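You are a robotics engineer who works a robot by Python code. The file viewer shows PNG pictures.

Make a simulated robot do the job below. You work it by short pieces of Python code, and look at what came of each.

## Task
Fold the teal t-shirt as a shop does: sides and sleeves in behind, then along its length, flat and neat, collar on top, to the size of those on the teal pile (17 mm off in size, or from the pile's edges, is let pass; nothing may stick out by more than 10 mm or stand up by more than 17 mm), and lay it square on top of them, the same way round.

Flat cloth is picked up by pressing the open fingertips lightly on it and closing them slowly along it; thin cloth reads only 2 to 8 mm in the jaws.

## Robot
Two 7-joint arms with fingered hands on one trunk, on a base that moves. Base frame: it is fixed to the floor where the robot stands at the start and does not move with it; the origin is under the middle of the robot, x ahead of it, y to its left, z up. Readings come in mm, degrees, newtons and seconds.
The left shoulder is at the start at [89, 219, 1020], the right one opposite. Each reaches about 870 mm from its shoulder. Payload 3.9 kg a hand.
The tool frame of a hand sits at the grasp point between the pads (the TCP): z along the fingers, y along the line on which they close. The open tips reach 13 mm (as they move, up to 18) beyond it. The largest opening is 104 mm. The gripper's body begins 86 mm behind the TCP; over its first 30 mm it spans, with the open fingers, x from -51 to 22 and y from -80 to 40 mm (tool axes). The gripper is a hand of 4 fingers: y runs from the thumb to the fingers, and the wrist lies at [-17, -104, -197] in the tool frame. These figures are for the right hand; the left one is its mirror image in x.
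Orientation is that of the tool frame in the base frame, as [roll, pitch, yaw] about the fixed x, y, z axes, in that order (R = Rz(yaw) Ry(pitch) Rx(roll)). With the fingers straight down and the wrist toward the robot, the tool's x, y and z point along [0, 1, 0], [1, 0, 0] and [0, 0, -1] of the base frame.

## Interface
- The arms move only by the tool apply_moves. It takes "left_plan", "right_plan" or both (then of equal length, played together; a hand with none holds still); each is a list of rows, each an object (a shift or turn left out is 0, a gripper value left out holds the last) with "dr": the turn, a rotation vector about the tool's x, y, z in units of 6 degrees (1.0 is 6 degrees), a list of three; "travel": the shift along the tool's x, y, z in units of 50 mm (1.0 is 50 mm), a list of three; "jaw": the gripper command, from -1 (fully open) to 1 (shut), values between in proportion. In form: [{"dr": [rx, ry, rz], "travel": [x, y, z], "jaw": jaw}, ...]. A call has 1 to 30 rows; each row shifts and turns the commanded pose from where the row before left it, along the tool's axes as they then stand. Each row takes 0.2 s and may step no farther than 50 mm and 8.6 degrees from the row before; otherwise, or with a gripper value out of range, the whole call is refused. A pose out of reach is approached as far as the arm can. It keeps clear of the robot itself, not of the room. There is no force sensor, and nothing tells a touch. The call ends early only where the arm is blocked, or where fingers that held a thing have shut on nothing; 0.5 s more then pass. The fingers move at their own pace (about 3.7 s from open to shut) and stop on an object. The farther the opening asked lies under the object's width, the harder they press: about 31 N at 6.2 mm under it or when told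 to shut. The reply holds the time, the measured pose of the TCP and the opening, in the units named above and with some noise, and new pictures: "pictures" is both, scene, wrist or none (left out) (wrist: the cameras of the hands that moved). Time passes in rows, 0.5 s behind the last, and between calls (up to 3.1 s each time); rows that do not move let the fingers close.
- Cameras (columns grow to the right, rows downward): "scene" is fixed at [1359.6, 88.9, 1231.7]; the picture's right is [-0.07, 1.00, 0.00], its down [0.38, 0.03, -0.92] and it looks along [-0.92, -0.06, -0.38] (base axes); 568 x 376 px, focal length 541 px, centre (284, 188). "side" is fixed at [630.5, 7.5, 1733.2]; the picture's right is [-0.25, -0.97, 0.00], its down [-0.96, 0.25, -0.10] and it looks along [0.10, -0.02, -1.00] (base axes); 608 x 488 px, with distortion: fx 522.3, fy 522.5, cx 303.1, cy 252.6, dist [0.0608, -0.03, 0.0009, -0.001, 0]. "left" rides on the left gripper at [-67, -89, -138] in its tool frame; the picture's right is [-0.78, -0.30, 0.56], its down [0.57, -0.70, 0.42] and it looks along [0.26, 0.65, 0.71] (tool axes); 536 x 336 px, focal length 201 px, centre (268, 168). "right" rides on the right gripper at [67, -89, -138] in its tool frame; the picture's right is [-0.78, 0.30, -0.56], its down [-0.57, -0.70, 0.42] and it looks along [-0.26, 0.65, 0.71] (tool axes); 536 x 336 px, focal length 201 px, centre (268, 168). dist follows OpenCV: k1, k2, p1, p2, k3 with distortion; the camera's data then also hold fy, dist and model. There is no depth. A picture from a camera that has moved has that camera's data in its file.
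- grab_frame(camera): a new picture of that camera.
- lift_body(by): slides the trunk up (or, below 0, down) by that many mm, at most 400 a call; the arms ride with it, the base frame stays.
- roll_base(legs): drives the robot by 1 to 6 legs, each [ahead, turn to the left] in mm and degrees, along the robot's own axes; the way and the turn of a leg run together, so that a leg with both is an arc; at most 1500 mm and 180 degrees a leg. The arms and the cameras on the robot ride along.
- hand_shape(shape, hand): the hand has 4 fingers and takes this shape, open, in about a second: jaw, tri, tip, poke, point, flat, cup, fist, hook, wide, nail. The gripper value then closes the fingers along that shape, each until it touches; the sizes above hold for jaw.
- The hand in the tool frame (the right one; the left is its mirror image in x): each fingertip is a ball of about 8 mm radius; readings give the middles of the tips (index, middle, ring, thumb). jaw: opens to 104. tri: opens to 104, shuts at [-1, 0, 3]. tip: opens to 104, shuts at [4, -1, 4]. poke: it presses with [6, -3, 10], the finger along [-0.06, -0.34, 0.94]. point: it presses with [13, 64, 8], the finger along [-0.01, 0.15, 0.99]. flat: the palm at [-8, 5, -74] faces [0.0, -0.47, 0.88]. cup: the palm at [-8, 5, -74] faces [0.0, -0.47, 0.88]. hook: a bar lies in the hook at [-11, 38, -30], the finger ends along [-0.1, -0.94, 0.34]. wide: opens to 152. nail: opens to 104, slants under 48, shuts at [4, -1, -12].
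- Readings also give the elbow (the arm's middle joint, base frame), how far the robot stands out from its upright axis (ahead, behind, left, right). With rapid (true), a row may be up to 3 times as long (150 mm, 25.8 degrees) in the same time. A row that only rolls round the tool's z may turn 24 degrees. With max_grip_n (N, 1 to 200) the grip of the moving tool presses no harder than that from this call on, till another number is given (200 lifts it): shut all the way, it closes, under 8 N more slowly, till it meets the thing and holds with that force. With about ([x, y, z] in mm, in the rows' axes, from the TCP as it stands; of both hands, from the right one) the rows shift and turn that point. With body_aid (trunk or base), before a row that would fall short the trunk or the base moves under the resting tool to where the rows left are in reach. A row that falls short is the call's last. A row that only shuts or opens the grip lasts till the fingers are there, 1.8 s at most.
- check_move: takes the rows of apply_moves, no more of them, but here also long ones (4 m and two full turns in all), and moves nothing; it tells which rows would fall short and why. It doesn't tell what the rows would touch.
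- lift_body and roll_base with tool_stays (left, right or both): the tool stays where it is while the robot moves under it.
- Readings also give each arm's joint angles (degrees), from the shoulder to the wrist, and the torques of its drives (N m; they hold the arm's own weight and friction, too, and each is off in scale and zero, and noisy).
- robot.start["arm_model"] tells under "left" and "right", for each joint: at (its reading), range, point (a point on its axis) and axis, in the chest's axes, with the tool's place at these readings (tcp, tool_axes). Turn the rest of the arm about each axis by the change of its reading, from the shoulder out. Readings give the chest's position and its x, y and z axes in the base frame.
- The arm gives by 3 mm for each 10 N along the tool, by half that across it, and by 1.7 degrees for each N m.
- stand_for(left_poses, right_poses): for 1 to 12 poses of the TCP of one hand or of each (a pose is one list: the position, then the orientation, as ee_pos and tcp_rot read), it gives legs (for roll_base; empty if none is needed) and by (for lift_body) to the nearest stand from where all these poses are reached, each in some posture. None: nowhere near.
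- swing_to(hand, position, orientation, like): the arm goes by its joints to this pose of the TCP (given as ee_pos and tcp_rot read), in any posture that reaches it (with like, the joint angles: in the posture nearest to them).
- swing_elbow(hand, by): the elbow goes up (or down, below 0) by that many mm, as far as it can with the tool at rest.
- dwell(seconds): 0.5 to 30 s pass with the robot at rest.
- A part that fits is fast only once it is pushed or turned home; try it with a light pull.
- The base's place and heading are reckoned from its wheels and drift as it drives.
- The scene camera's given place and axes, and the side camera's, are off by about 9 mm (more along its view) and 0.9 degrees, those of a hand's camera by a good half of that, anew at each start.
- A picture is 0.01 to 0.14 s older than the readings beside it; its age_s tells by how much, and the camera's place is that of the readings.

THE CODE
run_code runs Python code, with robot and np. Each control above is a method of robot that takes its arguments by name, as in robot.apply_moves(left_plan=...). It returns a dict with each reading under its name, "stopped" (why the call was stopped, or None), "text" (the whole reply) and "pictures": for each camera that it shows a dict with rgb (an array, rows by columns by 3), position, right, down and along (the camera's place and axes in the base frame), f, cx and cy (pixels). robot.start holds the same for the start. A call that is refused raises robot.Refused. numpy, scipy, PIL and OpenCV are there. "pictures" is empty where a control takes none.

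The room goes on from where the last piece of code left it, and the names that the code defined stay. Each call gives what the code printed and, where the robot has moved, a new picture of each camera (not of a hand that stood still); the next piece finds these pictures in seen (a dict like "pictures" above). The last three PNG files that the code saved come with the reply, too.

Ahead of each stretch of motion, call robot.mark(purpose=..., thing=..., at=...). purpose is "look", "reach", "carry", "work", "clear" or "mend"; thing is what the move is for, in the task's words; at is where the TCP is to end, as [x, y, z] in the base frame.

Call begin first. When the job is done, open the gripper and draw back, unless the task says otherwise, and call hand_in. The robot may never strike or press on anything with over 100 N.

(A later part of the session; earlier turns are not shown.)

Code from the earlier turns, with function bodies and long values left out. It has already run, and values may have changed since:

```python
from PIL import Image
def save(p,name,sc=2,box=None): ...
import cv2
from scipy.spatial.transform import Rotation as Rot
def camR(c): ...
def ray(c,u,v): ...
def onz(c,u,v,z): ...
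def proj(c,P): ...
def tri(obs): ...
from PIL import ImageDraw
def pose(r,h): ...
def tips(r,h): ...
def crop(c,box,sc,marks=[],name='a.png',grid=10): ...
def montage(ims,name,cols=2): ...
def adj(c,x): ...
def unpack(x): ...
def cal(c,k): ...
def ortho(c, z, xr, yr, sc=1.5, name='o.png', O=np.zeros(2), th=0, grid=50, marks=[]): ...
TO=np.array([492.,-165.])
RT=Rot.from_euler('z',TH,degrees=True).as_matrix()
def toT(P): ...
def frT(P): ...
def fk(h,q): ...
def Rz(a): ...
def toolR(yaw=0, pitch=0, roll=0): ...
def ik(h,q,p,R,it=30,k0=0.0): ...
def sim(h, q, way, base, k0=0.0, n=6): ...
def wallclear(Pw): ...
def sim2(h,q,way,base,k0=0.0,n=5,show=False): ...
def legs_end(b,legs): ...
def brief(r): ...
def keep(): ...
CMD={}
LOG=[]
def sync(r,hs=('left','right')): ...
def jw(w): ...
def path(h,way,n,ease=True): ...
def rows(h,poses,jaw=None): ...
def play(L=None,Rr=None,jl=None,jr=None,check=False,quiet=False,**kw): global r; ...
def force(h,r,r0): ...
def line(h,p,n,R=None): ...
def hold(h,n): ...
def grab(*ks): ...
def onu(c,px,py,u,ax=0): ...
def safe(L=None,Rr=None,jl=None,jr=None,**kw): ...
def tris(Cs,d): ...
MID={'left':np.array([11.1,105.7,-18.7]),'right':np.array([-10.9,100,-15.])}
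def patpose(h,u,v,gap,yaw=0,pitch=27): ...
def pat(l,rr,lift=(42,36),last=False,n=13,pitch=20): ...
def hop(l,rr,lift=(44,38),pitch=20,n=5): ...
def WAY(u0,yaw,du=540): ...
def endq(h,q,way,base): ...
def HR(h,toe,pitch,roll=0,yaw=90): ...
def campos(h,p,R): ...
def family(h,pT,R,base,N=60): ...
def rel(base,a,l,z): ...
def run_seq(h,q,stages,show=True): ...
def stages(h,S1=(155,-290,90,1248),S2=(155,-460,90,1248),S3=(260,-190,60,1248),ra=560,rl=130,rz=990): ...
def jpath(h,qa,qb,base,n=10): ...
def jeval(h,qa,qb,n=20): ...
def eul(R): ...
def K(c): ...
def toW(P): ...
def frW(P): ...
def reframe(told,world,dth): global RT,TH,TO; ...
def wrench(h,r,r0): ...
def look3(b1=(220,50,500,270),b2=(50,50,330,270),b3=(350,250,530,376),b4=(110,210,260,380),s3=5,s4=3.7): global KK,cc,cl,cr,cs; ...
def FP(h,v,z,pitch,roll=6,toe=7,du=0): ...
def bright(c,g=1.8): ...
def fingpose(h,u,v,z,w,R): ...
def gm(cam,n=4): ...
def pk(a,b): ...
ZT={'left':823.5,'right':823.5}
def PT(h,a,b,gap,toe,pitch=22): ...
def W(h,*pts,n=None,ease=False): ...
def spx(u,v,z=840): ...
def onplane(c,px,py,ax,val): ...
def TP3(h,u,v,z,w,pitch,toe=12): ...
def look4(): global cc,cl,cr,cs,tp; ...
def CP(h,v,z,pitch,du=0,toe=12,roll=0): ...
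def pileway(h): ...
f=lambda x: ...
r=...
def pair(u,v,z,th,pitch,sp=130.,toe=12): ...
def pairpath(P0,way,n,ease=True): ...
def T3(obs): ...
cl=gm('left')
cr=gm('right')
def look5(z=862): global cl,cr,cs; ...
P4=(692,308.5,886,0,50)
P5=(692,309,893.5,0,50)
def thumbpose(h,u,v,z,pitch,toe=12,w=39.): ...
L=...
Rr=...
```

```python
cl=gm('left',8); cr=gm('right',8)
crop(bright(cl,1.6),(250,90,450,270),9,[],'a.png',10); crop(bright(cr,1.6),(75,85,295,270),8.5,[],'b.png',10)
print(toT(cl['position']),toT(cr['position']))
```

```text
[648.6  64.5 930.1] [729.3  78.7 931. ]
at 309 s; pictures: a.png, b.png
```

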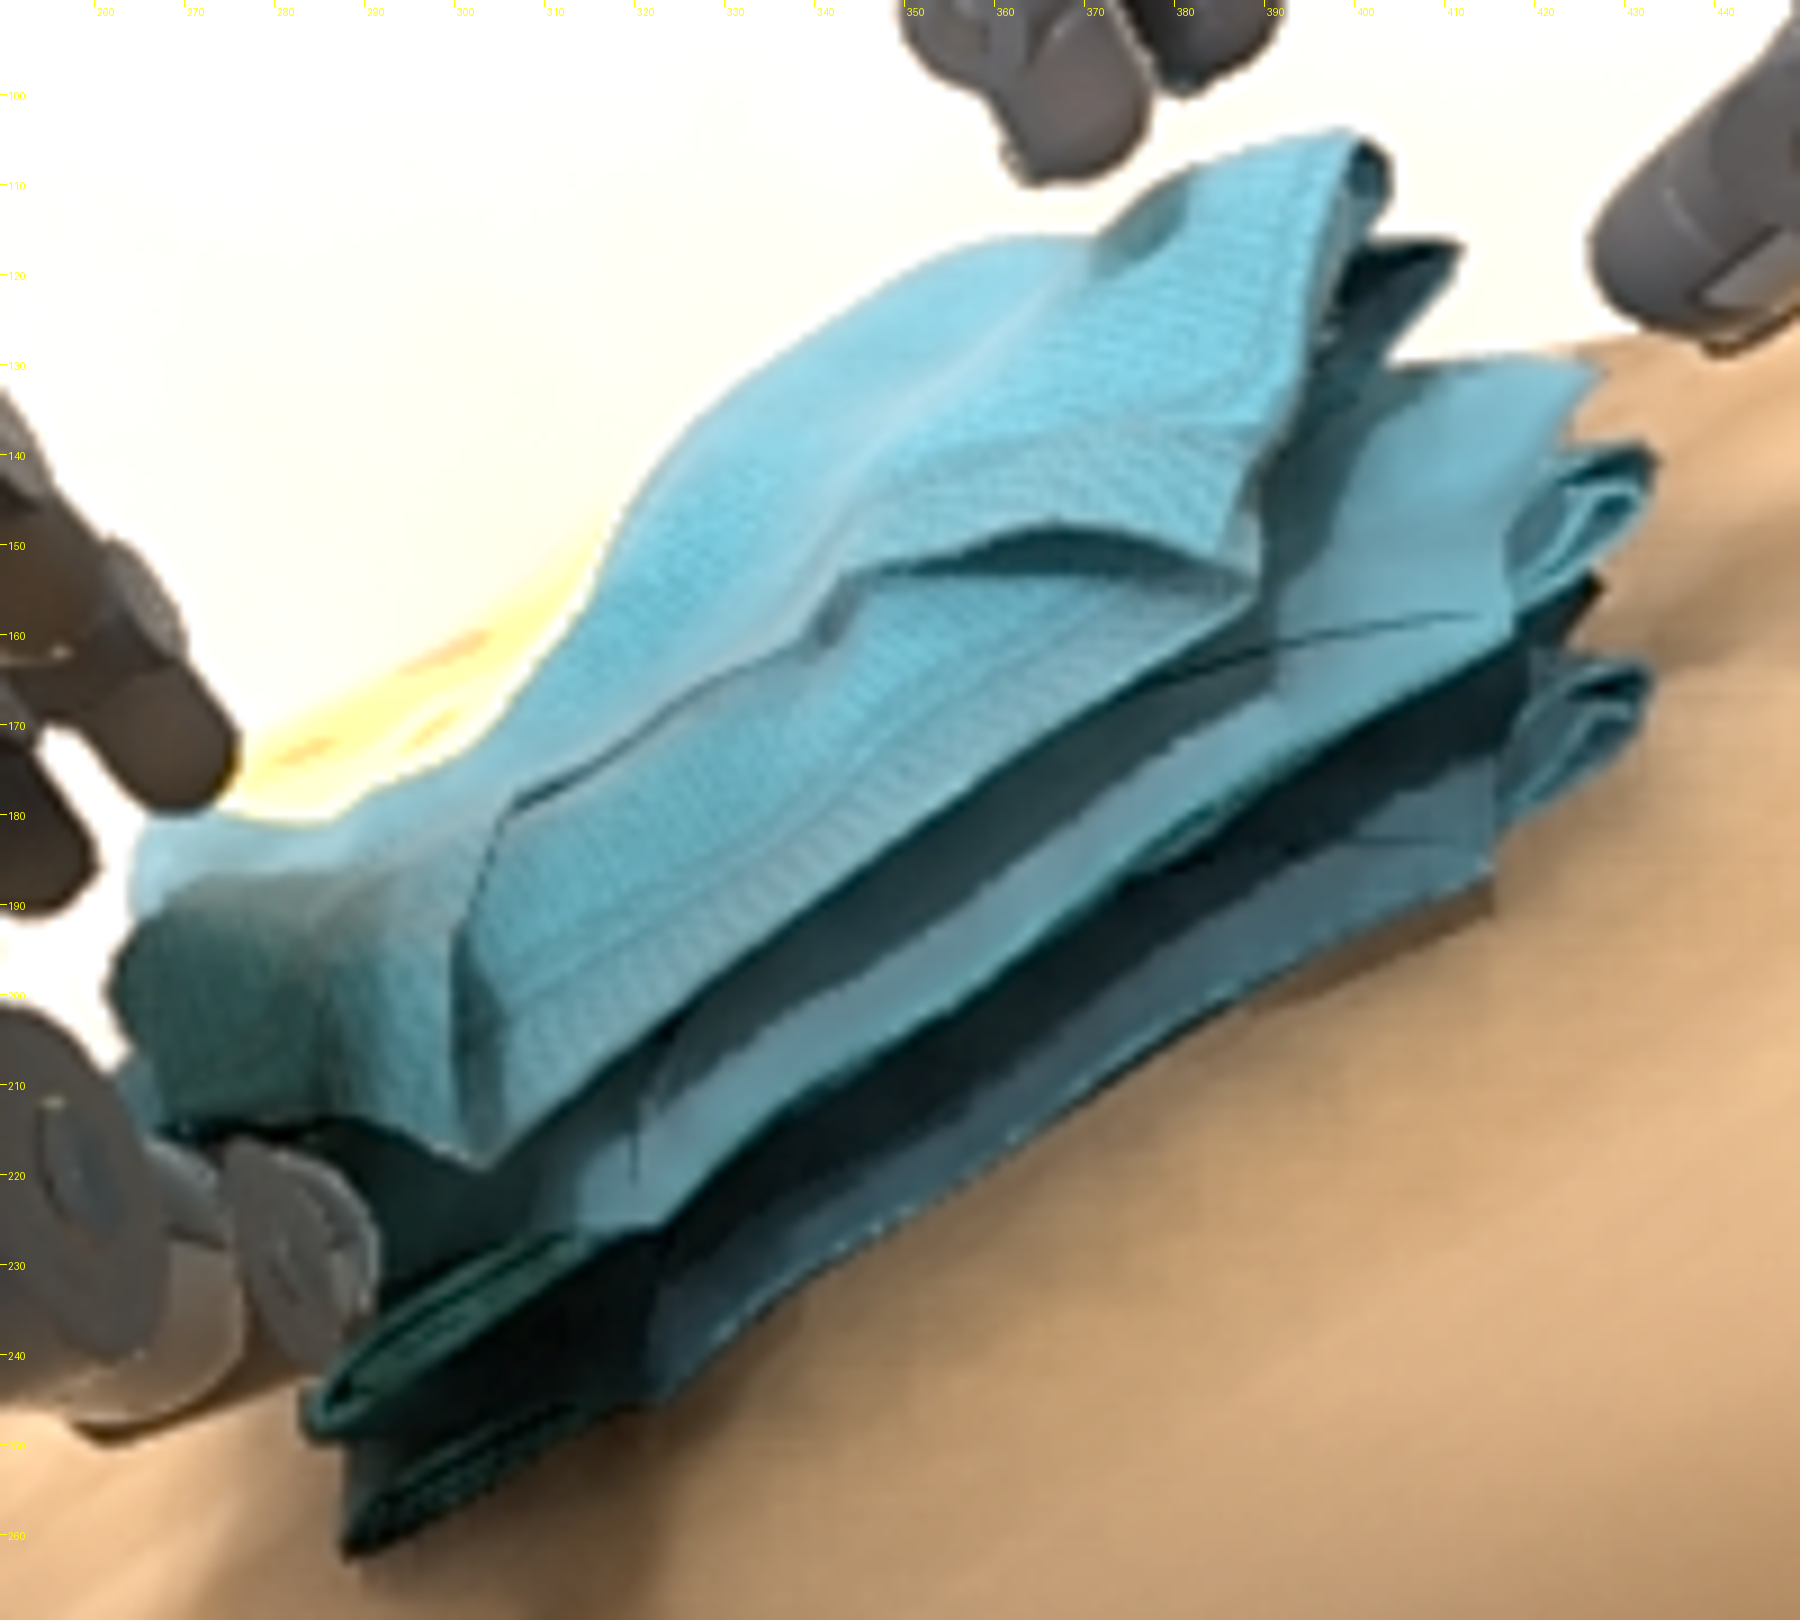

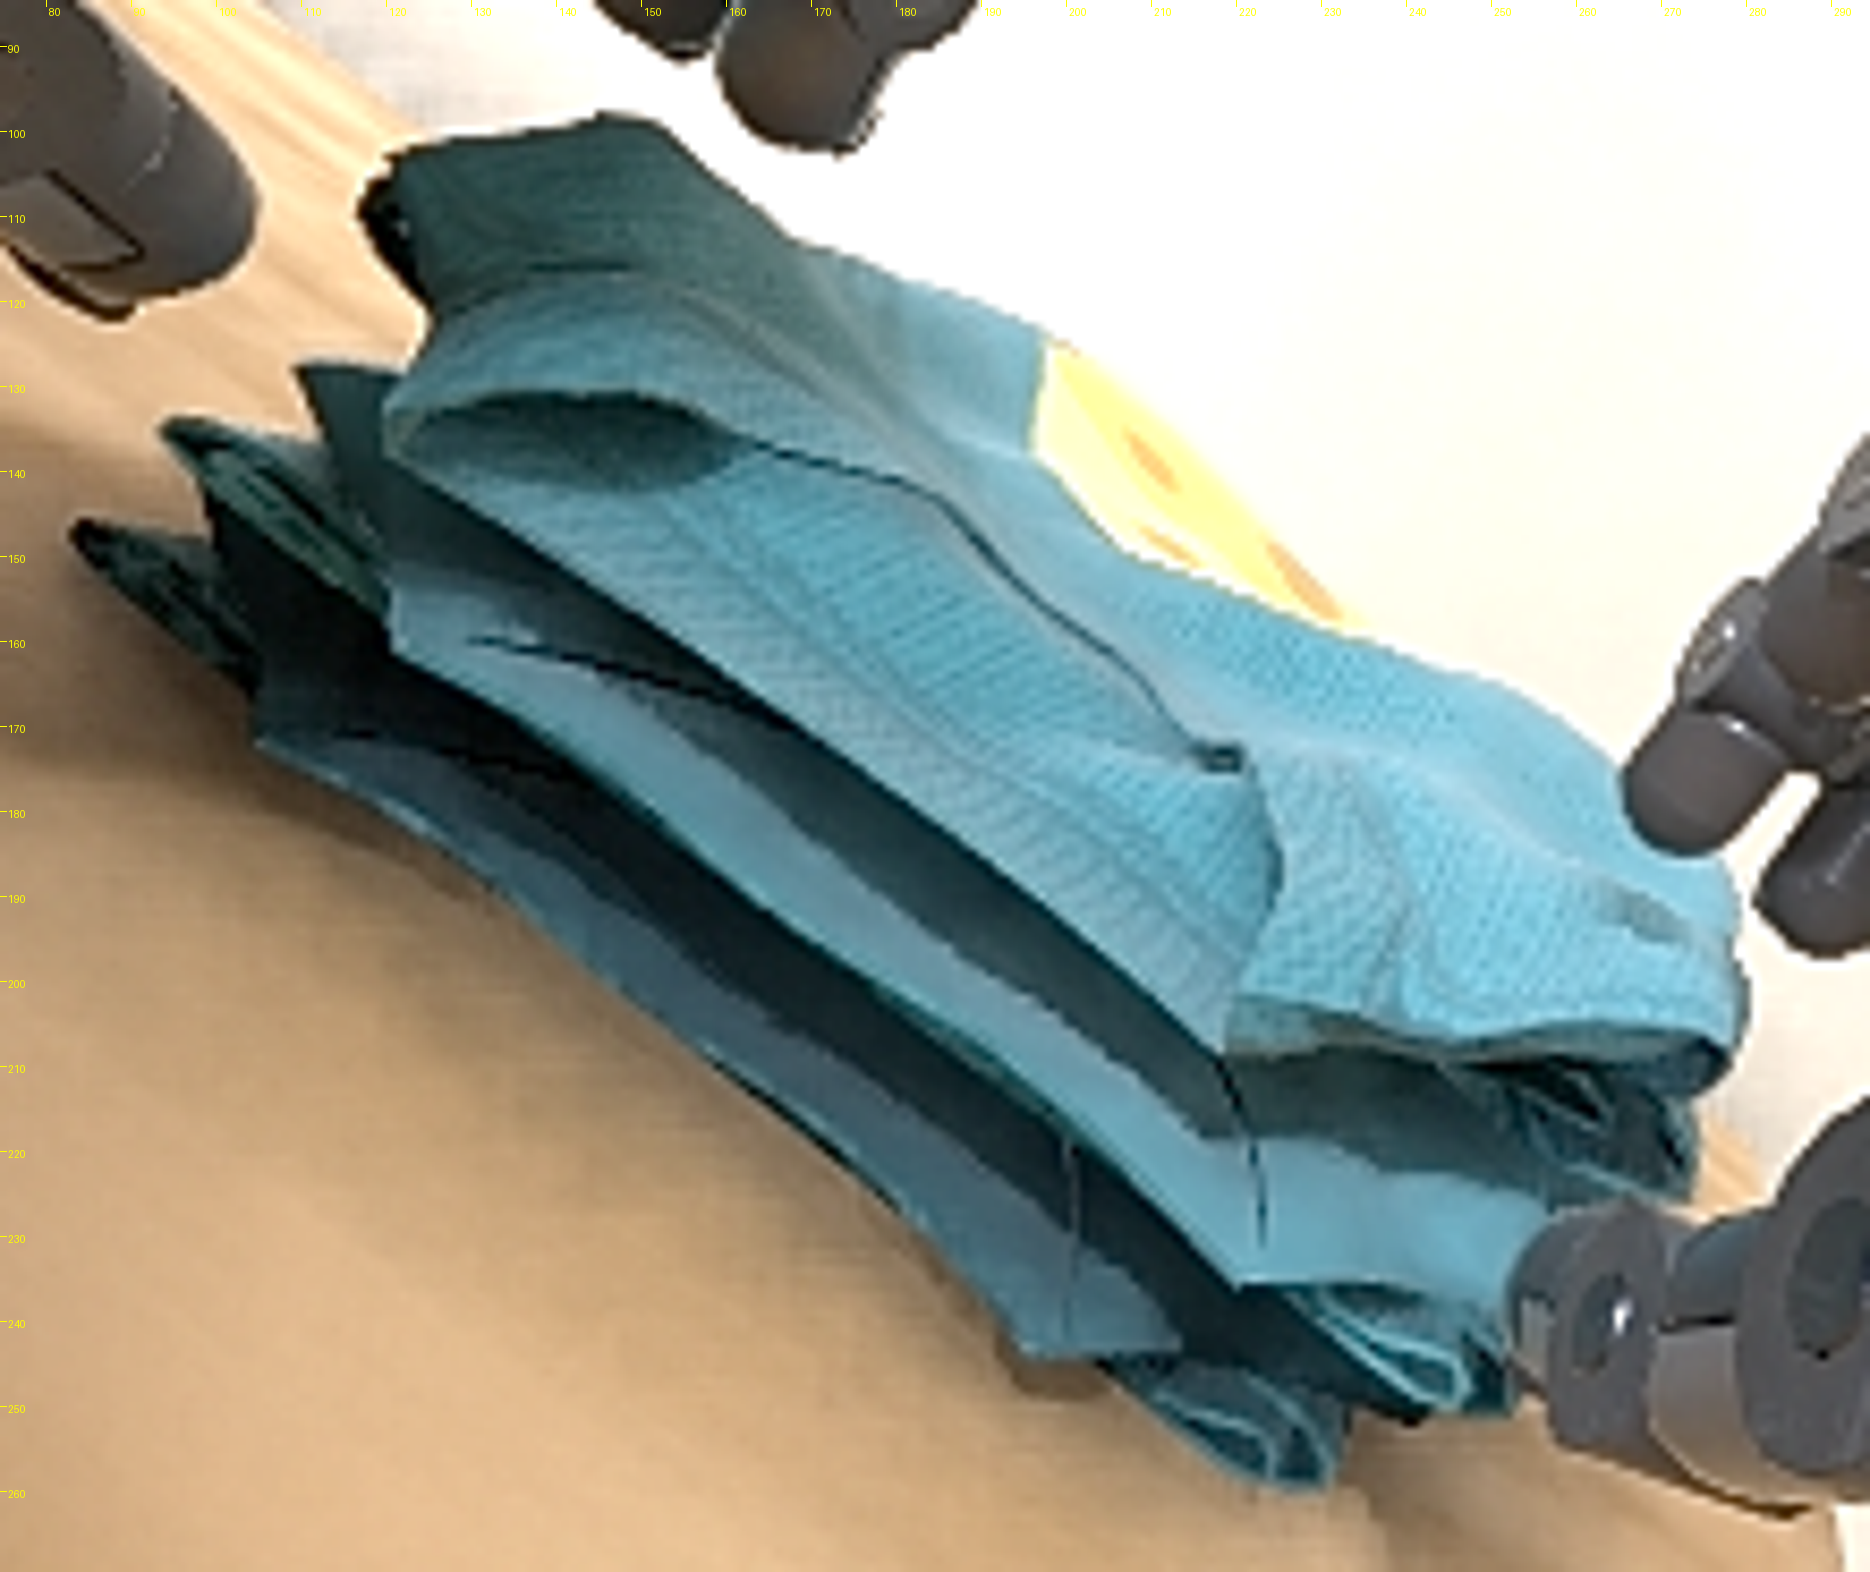

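```python
def front(c,v,ur=(570,820),zr=(815,925),sc=7,TOx=None):
    us=np.arange(ur[0],ur[1],1/sc); zs=np.arange(zr[1],zr[0],-1/sc); Z,U=np.meshgrid(zs,us,indexing='ij')
    P=np.stack([U,np.full_like(U,v),Z],-1).reshape(-1,3)@RT.T+np.r_[TO,0]
    px=np.array(proj(c,P)); I=cv2.remap(c['rgb'],px[:,0].reshape(U.shape).astype('f4'),px[:,1].reshape(U.shape).astype('f4'),cv2.INTER_CUBIC)
    im=Image.fromarray(I); d=ImageDraw.Draw(im,'RGBA')
    for z in range(820,zr[1],10): y=(zr[1]-z)*sc; d.line([0,y,im.width,y],fill=(255,0,0,60)); d.text((2,y),str(z),fill='red')
    for u in range(580,ur[1],20): x=(u-ur[0])*sc; d.line([x,0,x,im.height],fill=(255,0,0,60)); d.text((x+2,2),str(u),fill='red')
    return im
a=front(bright(cl,1.3),275); b=front(bright(cr,1.3),275); im=Image.new('RGB',(a.width,a.height*2+6)); im.paste(a,(0,0)); im.paste(b,(0,a.height+6)); im.save('a.png')
for nm,a_,b_ in [('my neck L',(303,219),(120,137)),('my neck R',(389,155.5),(218.5,208.5)),('my sh R top',(400,104),(279,206)),('my sh R low',(403,114),(273,213)),('my hem R',(412,116.5),(273,225)),
  ('pile neck L',(322.5,225.5),(120.5,161)),('pile neck R',(417.5,160),(220,235.5)),('collar bump',(343,153.5),(221,173)),('collar L',(306,179),(184,143)),('hole',(297,170.5),(212,149)),('hole2',(283.5,173),(210,138.5)),('hole3',(299,162),(228,153)),('sh L top',(263,195),(146,98)),('sh L',(267,214.5),(120,103))]:
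    print(nm,T3([(cl,*a_),(cr,*b_)]))
```

```text
my neck L (array([635.1, 240.8, 868.8]), [array([-1.4, -1.9]), array([-2. ,  1.9])])
my neck R (array([730.5, 247.7, 867.4]), [array([-1.3, -1.2]), array([-1.1,  1.5])])
my sh R top (array([774.4, 264.9, 896.9]), [array([-1.6, -1.9]), array([-1.5,  2. ])])
my sh R low (array([775.9, 272.4, 886.1]), [array([-1.8, -2.1]), array([-1.6,  2.2])])
my hem R (array([785. , 277.5, 876.2]), [array([-1.1, -1.1]), array([-0.9,  1.3])])
pile neck L (array([645.5, 241.8, 853.1]), [array([-1.4, -1.7]), array([-1.8,  1.8])])
pile neck R (array([745.3, 242.3, 851.6]), [array([-1.5, -1.2]), array([-1.1,  1.6])])
collar bump (array([710.1, 288.6, 884.6]), [array([-0.8, -1. ]), array([-0.8,  1. ])])
collar L (array([661. , 290.7, 885.7]), [array([-0.9, -1.2]), array([-1. ,  1.2])])
hole (array([663.9, 410.4, 881.7]), [array([-0.3, -0.4]), array([-0.3,  0.4])])
hole2 (array([642. , 449.4, 888.3]), [array([-0.5, -0.7]), array([-0.5,  0.7])])
hole3 (array([680.3, 475.2, 884.6]), [array([-0.4, -0.5]), array([-0.4,  0.5])])
sh L top (array([613.5, 275.7, 901.6]), [array([-0.7, -0.9]), array([-0.8,  1. ])])
sh L (array([607.5, 260.2, 886.1]), [array([-1. , -1.4]), array([-1.4,  1.4])])
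at 309 s; pictures: a.png
```

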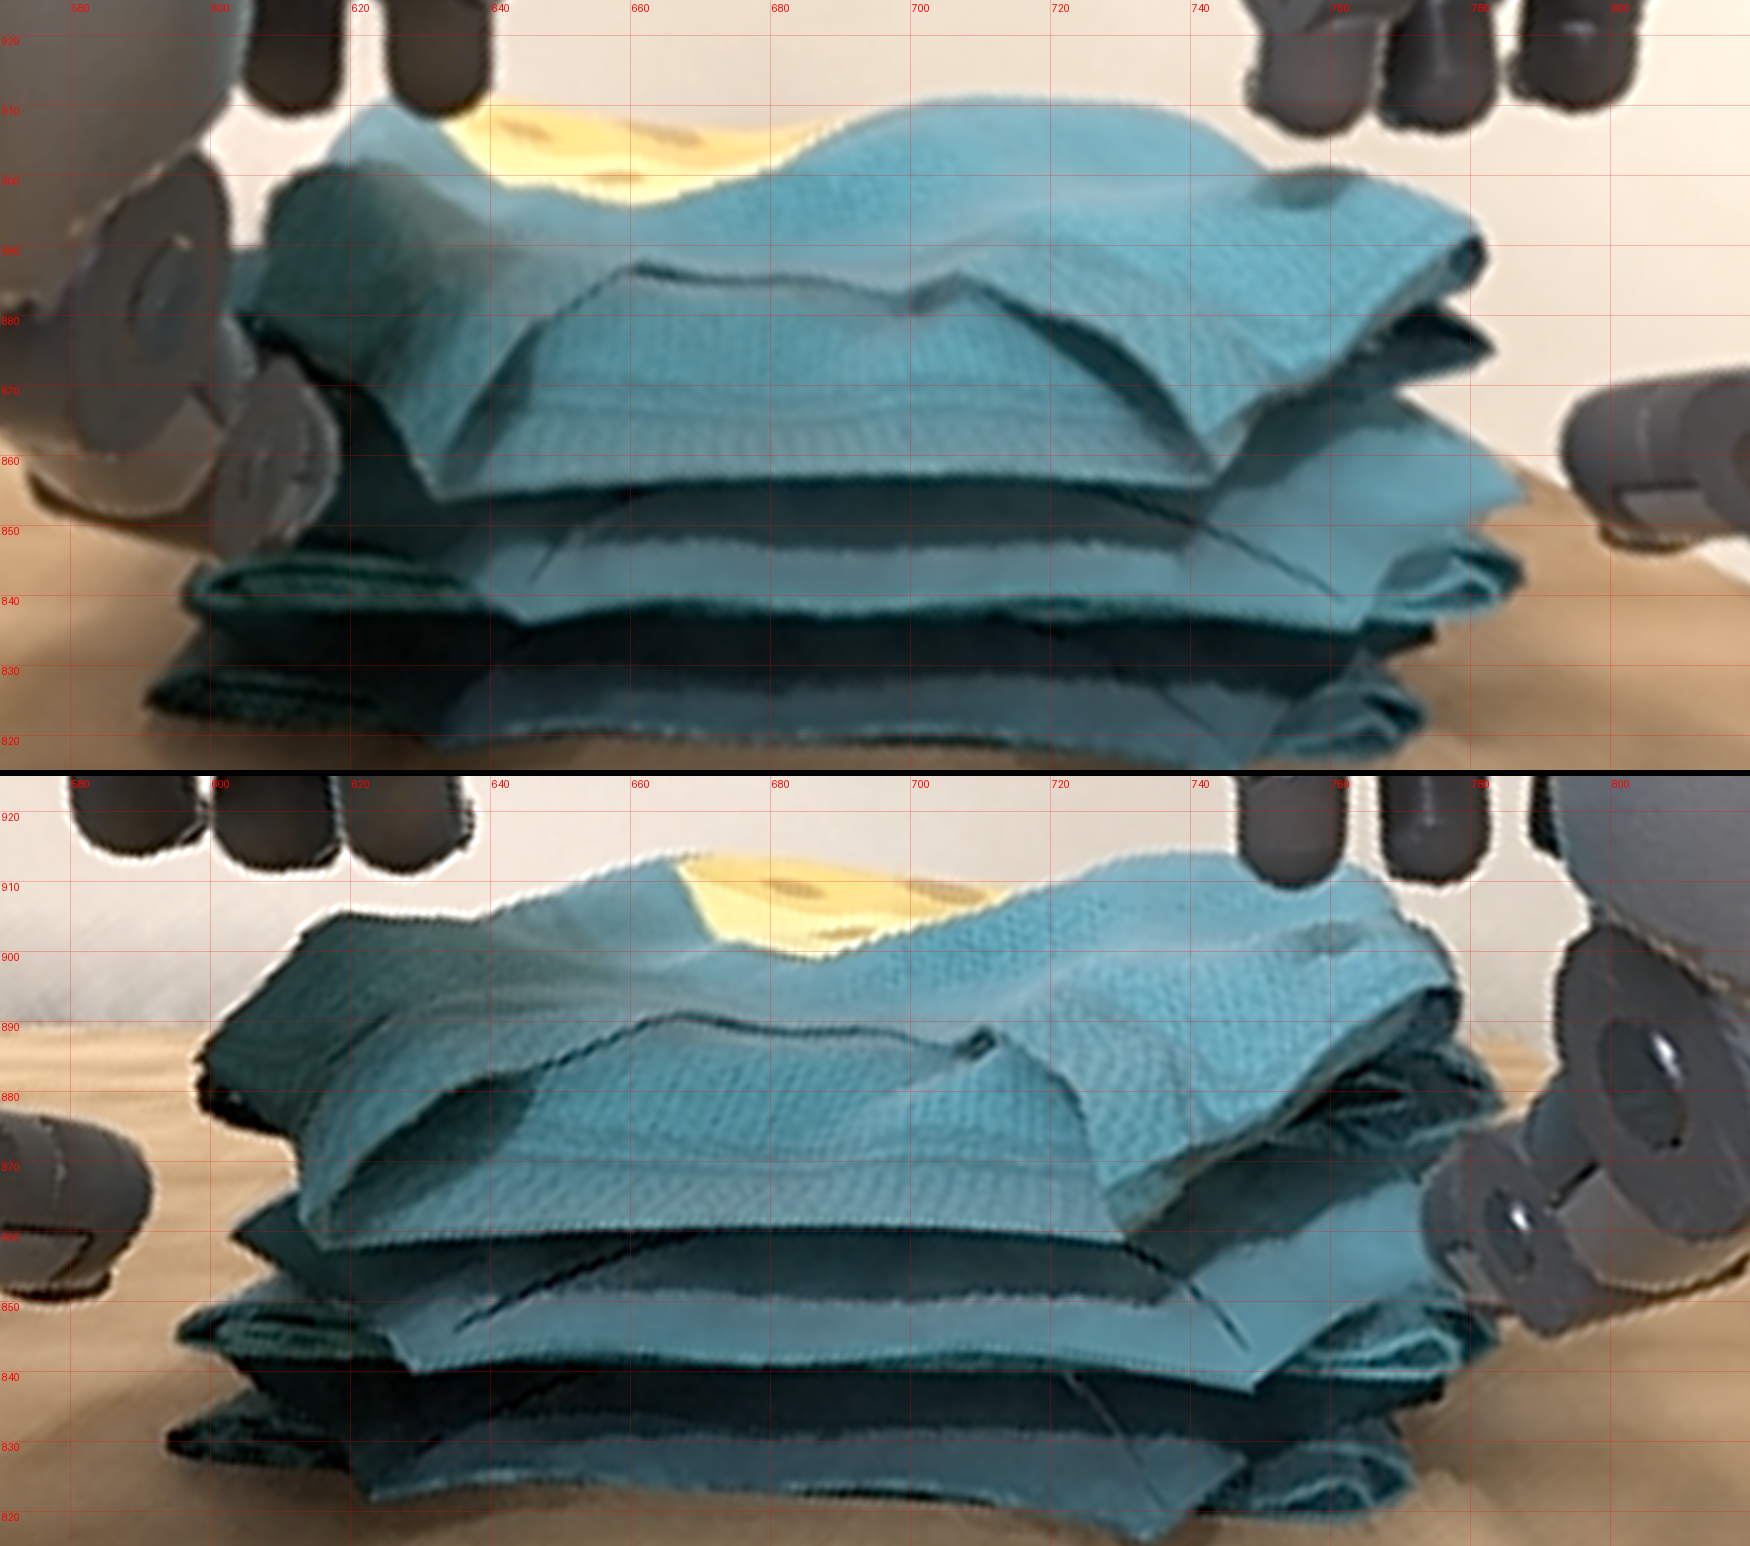

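```python
print(ZT,MID)
PK={'F':np.array([692.,466.]),'th':0.}
tg={'left':PT('left',-54,-75,165,17,22),'right':PT('right',50,-75,165,17,22)}
print({h:(np.round(tg[h][0]),np.round(campos(h,*tg[h]))) for h in tg})
L=path('left',[(CMD['left'][0]+[0,2,32],HR('left',13,40),0.35),(*tg['left'],1)],9)
Rr=path('right',[(CMD['right'][0]+[0,2,32],HR('right',13,40),0.35),(*tg['right'],1)],9)
for a_,b_ in zip(L,Rr):
    print(np.round(a_[0]),np.round(a_[0]+a_[1]@[0,-28,2.5]),np.round(a_[0]+a_[1]@[0,28,3]),round(np.linalg.norm(campos('left',*a_)-campos('right',*b_))))
play(L,Rr,check=True)
```

```text
{'left': 823.5, 'right': 823.5} {'left': array([ 11.1, 105.7, -18.7]), 'right': array([-11. , 105.7, -18.5])}
{'left': (array([622., 301., 940.]), array([ 647.,  153., 1034.])), 'right': (array([758., 301., 940.]), array([ 733.,  153., 1034.]))}
[620. 241. 910.] [616. 223. 888.] [624. 263. 927.] 83
[620. 242. 921.] [616. 223. 900.] [625. 264. 938.] 85
[620. 243. 931.] [615. 224. 911.] [625. 265. 947.] 86
[620. 245. 935.] [615. 225. 916.] [625. 268. 949.] 88
[620. 253. 937.] [615. 231. 919.] [626. 277. 950.] 90
[620. 264. 938.] [614. 242. 922.] [627. 289. 950.] 90
[621. 278. 939.] [614. 255. 924.] [628. 304. 949.] 89
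[622. 291. 939.] [615. 268. 926.] [629. 317. 948.] 88
[622. 301. 940.] [615. 277. 927.] [630. 327. 947.] 86
max step {'left_plan': (14, np.float64(4.0)), 'right_plan': (14, np.float64(4.0))}
every row is in reach
left fingertips at the last pose, as now bent (base frame): [[1185.0, 32.0, 945.0], [1167.0, 42.0, 945.0], [1148.0, 50.0, 948.0], [1153.0, -8.0, 926.0]]
right fingertips at the last pose, as now bent (base frame): [[1286.0, 12.0, 946.0], [1306.0, 14.0, 946.0], [1327.0, 15.0, 949.0], [1300.0, -38.0, 927.0]]
at 309 s; pictures: scene, side
```

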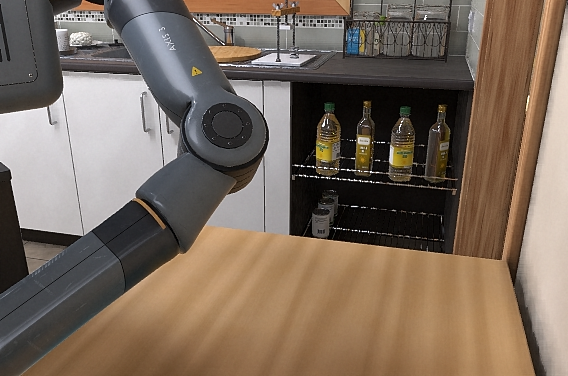

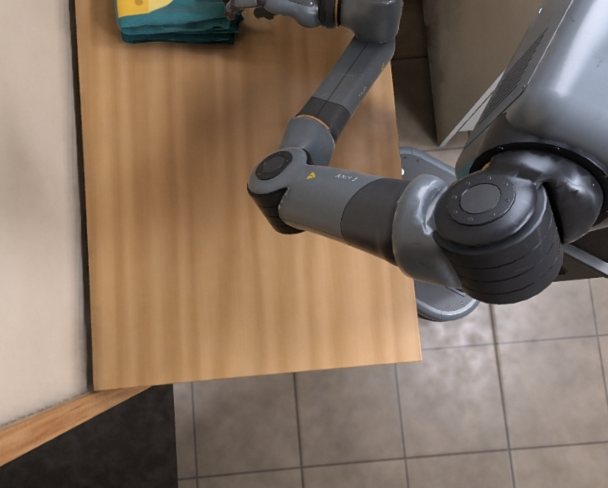

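```python
tg={'left':PT('left',-54,-80,187,17,22),'right':PT('right',50,-80,187,17,22)}
L=path('left',[(CMD['left'][0]+[0,3,42],HR('left',13,39),0.42),(*tg['left'],1)],8)
Rr=path('right',[(CMD['right'][0]+[0,3,42],HR('right',13,39),0.42),(*tg['right'],1)],8)
robot.mark(purpose='reach',thing='teal t-shirt',at=[float(x) for x in frT(Rr[-1][0])])
safe(L,Rr)
clA=gm('left',6); crA=gm('right',6); csA=gm('side')
r=robot.hand_shape(shape='flat',hand='left'); r=robot.hand_shape(shape='flat',hand='right'); LOG.append(r); r0=r
print(toT(tips(r,'left')),toT(tips(r,'right')))
look5(884)
```

```text
t 311.7 stopped None
left T [622.3 296.9 959.9] rot [157.8, 0.2, 151.2] w 39.6 elbow [ 223.4  241.5 1094.2] q [50.9, 27.6, -75.3, 102.4, -3.2, -95.6, 98.8]
right T [758.7 295.6 961.2] rot [158.0, -0.1, -174.4] w 40.0 elbow [ 806.7 -165.8 1280.9] q [81.2, 64.6, -109.0, 96.8, 57.2, 7.9, 33.3]
base T [ 295.4 -189.4] 56.150000000000006 chest [745.6, -398.0, 1248.0]
left err [ 0.3  1.1 -1.7] ang [-0.2 -0.3  0.2] w 39.6 tq [13.41, 2.2, 7.31, 3.82, -1.4, 0.13, 0.05]
right err [ 0.6 -0.1 -0.6] ang [ 0.   0.1 -0. ] w 40.0 tq [13.88, 5.37, 7.02, -1.84, -0.71, 0.85, 0.15]
[[ 661.8  368.8 1018. ]
 [ 638.3  388.2 1018.1]
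 [ 608.3  386.1 1017.6]
 [ 672.   318.2 1025.4]] [[ 720.7  365.4 1013.8]
 [ 743.7  383.1 1009.5]
 [ 772.4  381.5 1014.3]
 [ 703.8  310.8 1021.6]]
at 314 s; pictures: scene, right, left, side, b.png, c.png, a.png
```

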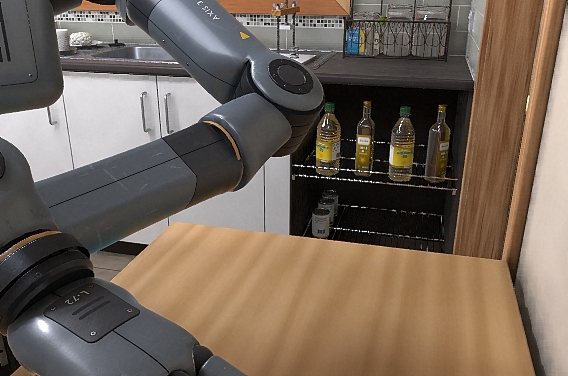

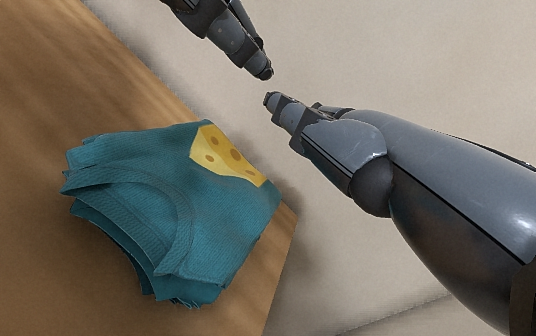

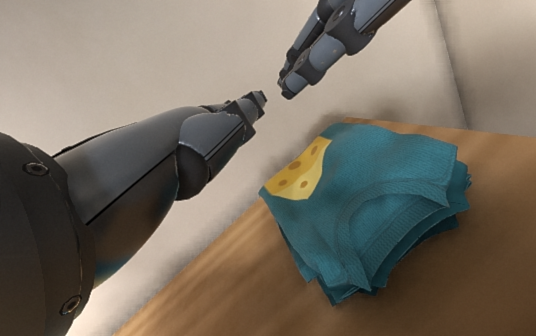

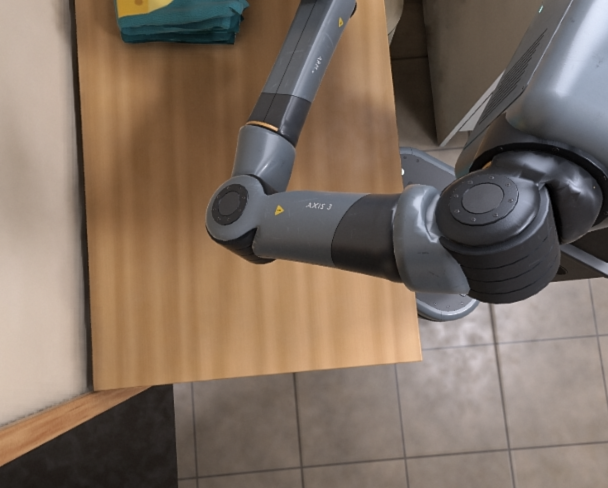

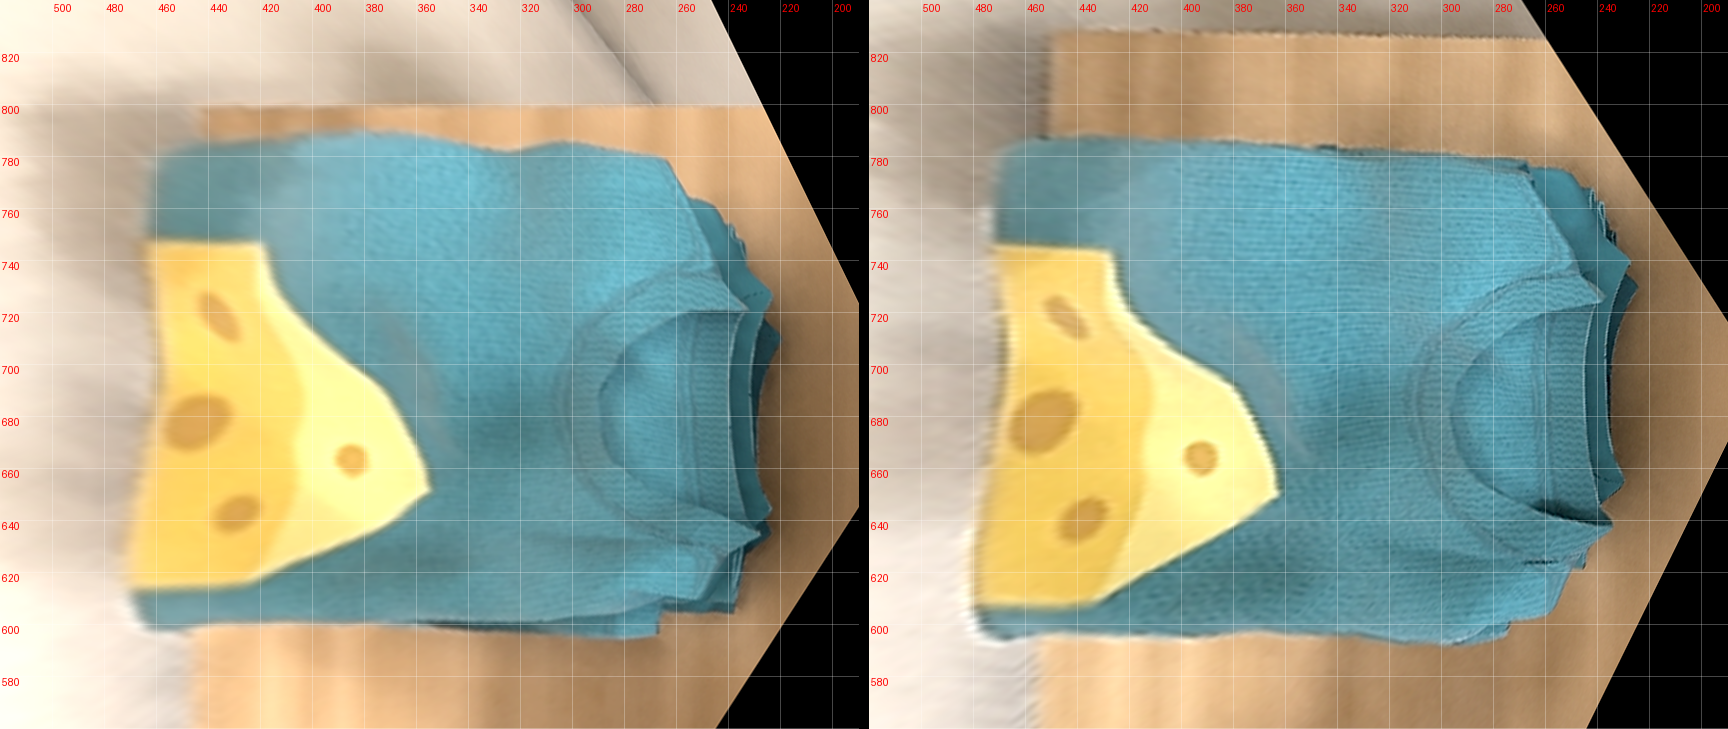

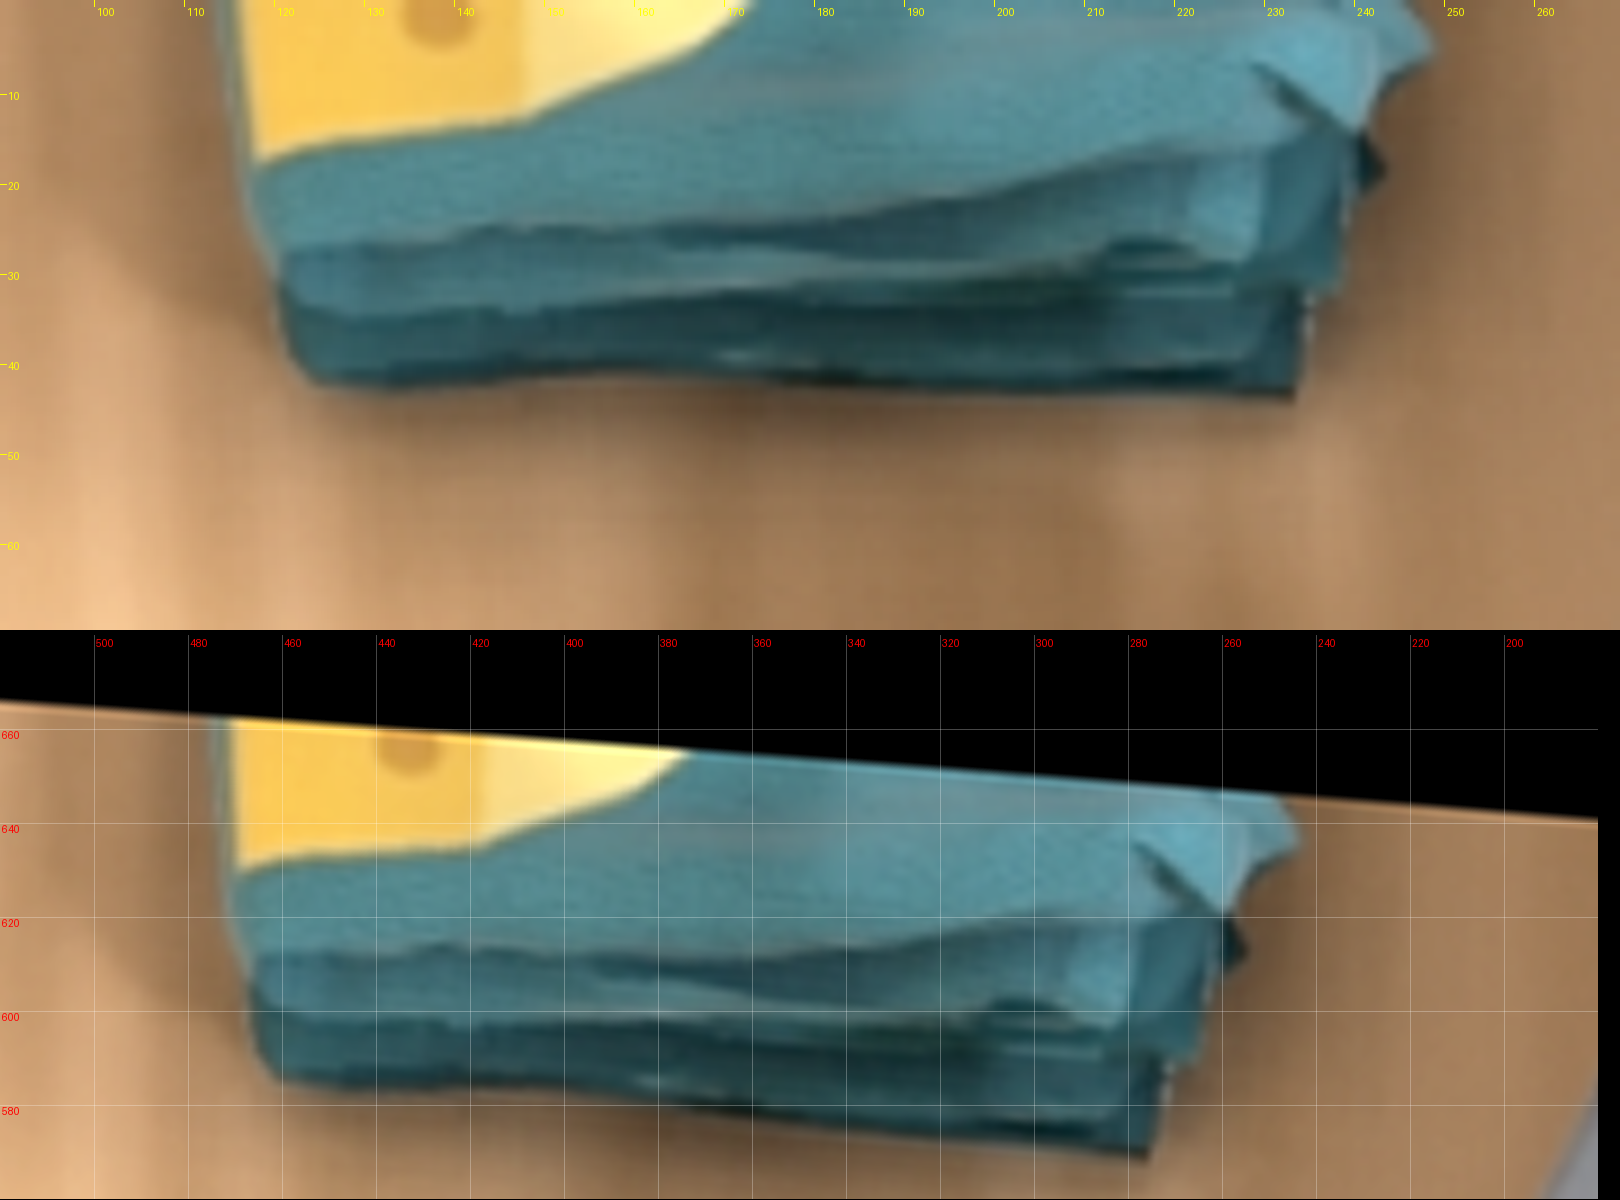

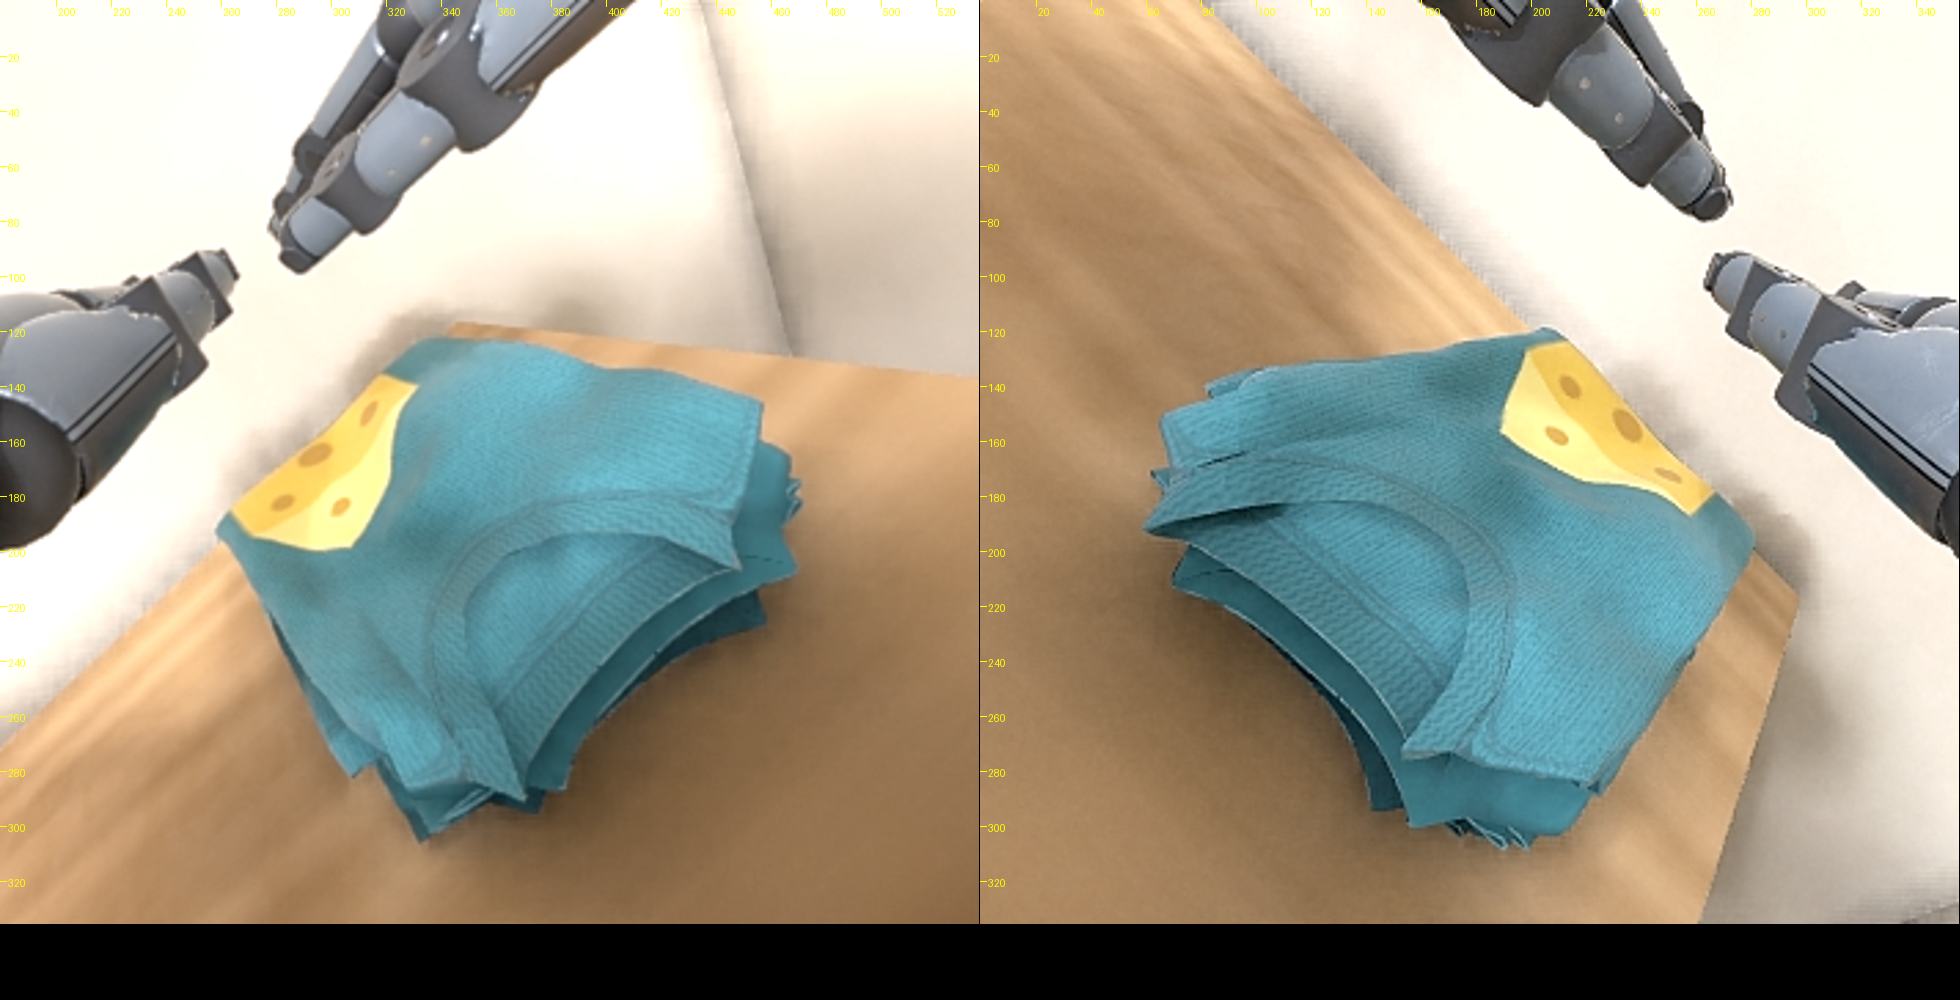

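```python
from scipy.ndimage import gaussian_filter, median_filter
from scipy.optimize import least_squares
import matplotlib
def rotcam(c,rv):
    d=dict(c); Q=Rot.from_rotvec(np.radians(rv)).as_matrix()
    for k in ('right','down','along'): d[k]=Q@np.array(c[k])
    return d
cl=gm('left',10); cr=gm('right',10); clB,crB=cl,cr
crop(bright(cl,1.5),(250,110,480,315),8,[],'a.png',10); crop(bright(cr,1.5),(50,110,300,315),7.5,[],'b.png',10)
print(toT(cl['position']),toT(cr['position']))
```

```text
Traceback (most recent call last):
  File "code142", line 3, in <module>
    import matplotlib
ModuleNotFoundError: No module named 'matplotlib'
at 314 s; pictures: none, as the robot has not moved
```

```python
def rotcam(c,rv):
    d=dict(c); Q=Rot.from_rotvec(np.radians(rv)).as_matrix()
    for k in ('right','down','along'): d[k]=Q@np.array(c[k])
    return d
clLow,crLow=None,None
cl=gm('left',10); cr=gm('right',10); clB,crB=cl,cr
crop(bright(cl,1.5),(250,110,480,315),8,[],'a.png',10); crop(bright(cr,1.5),(50,110,300,315),7.5,[],'b.png',10)
print(toT(cl['position']),toT(cr['position']))
```

```text
[ 642.2  142.3 1052.1] [ 729.1  153.1 1048.9]
at 314 s; pictures: a.png, b.png
```

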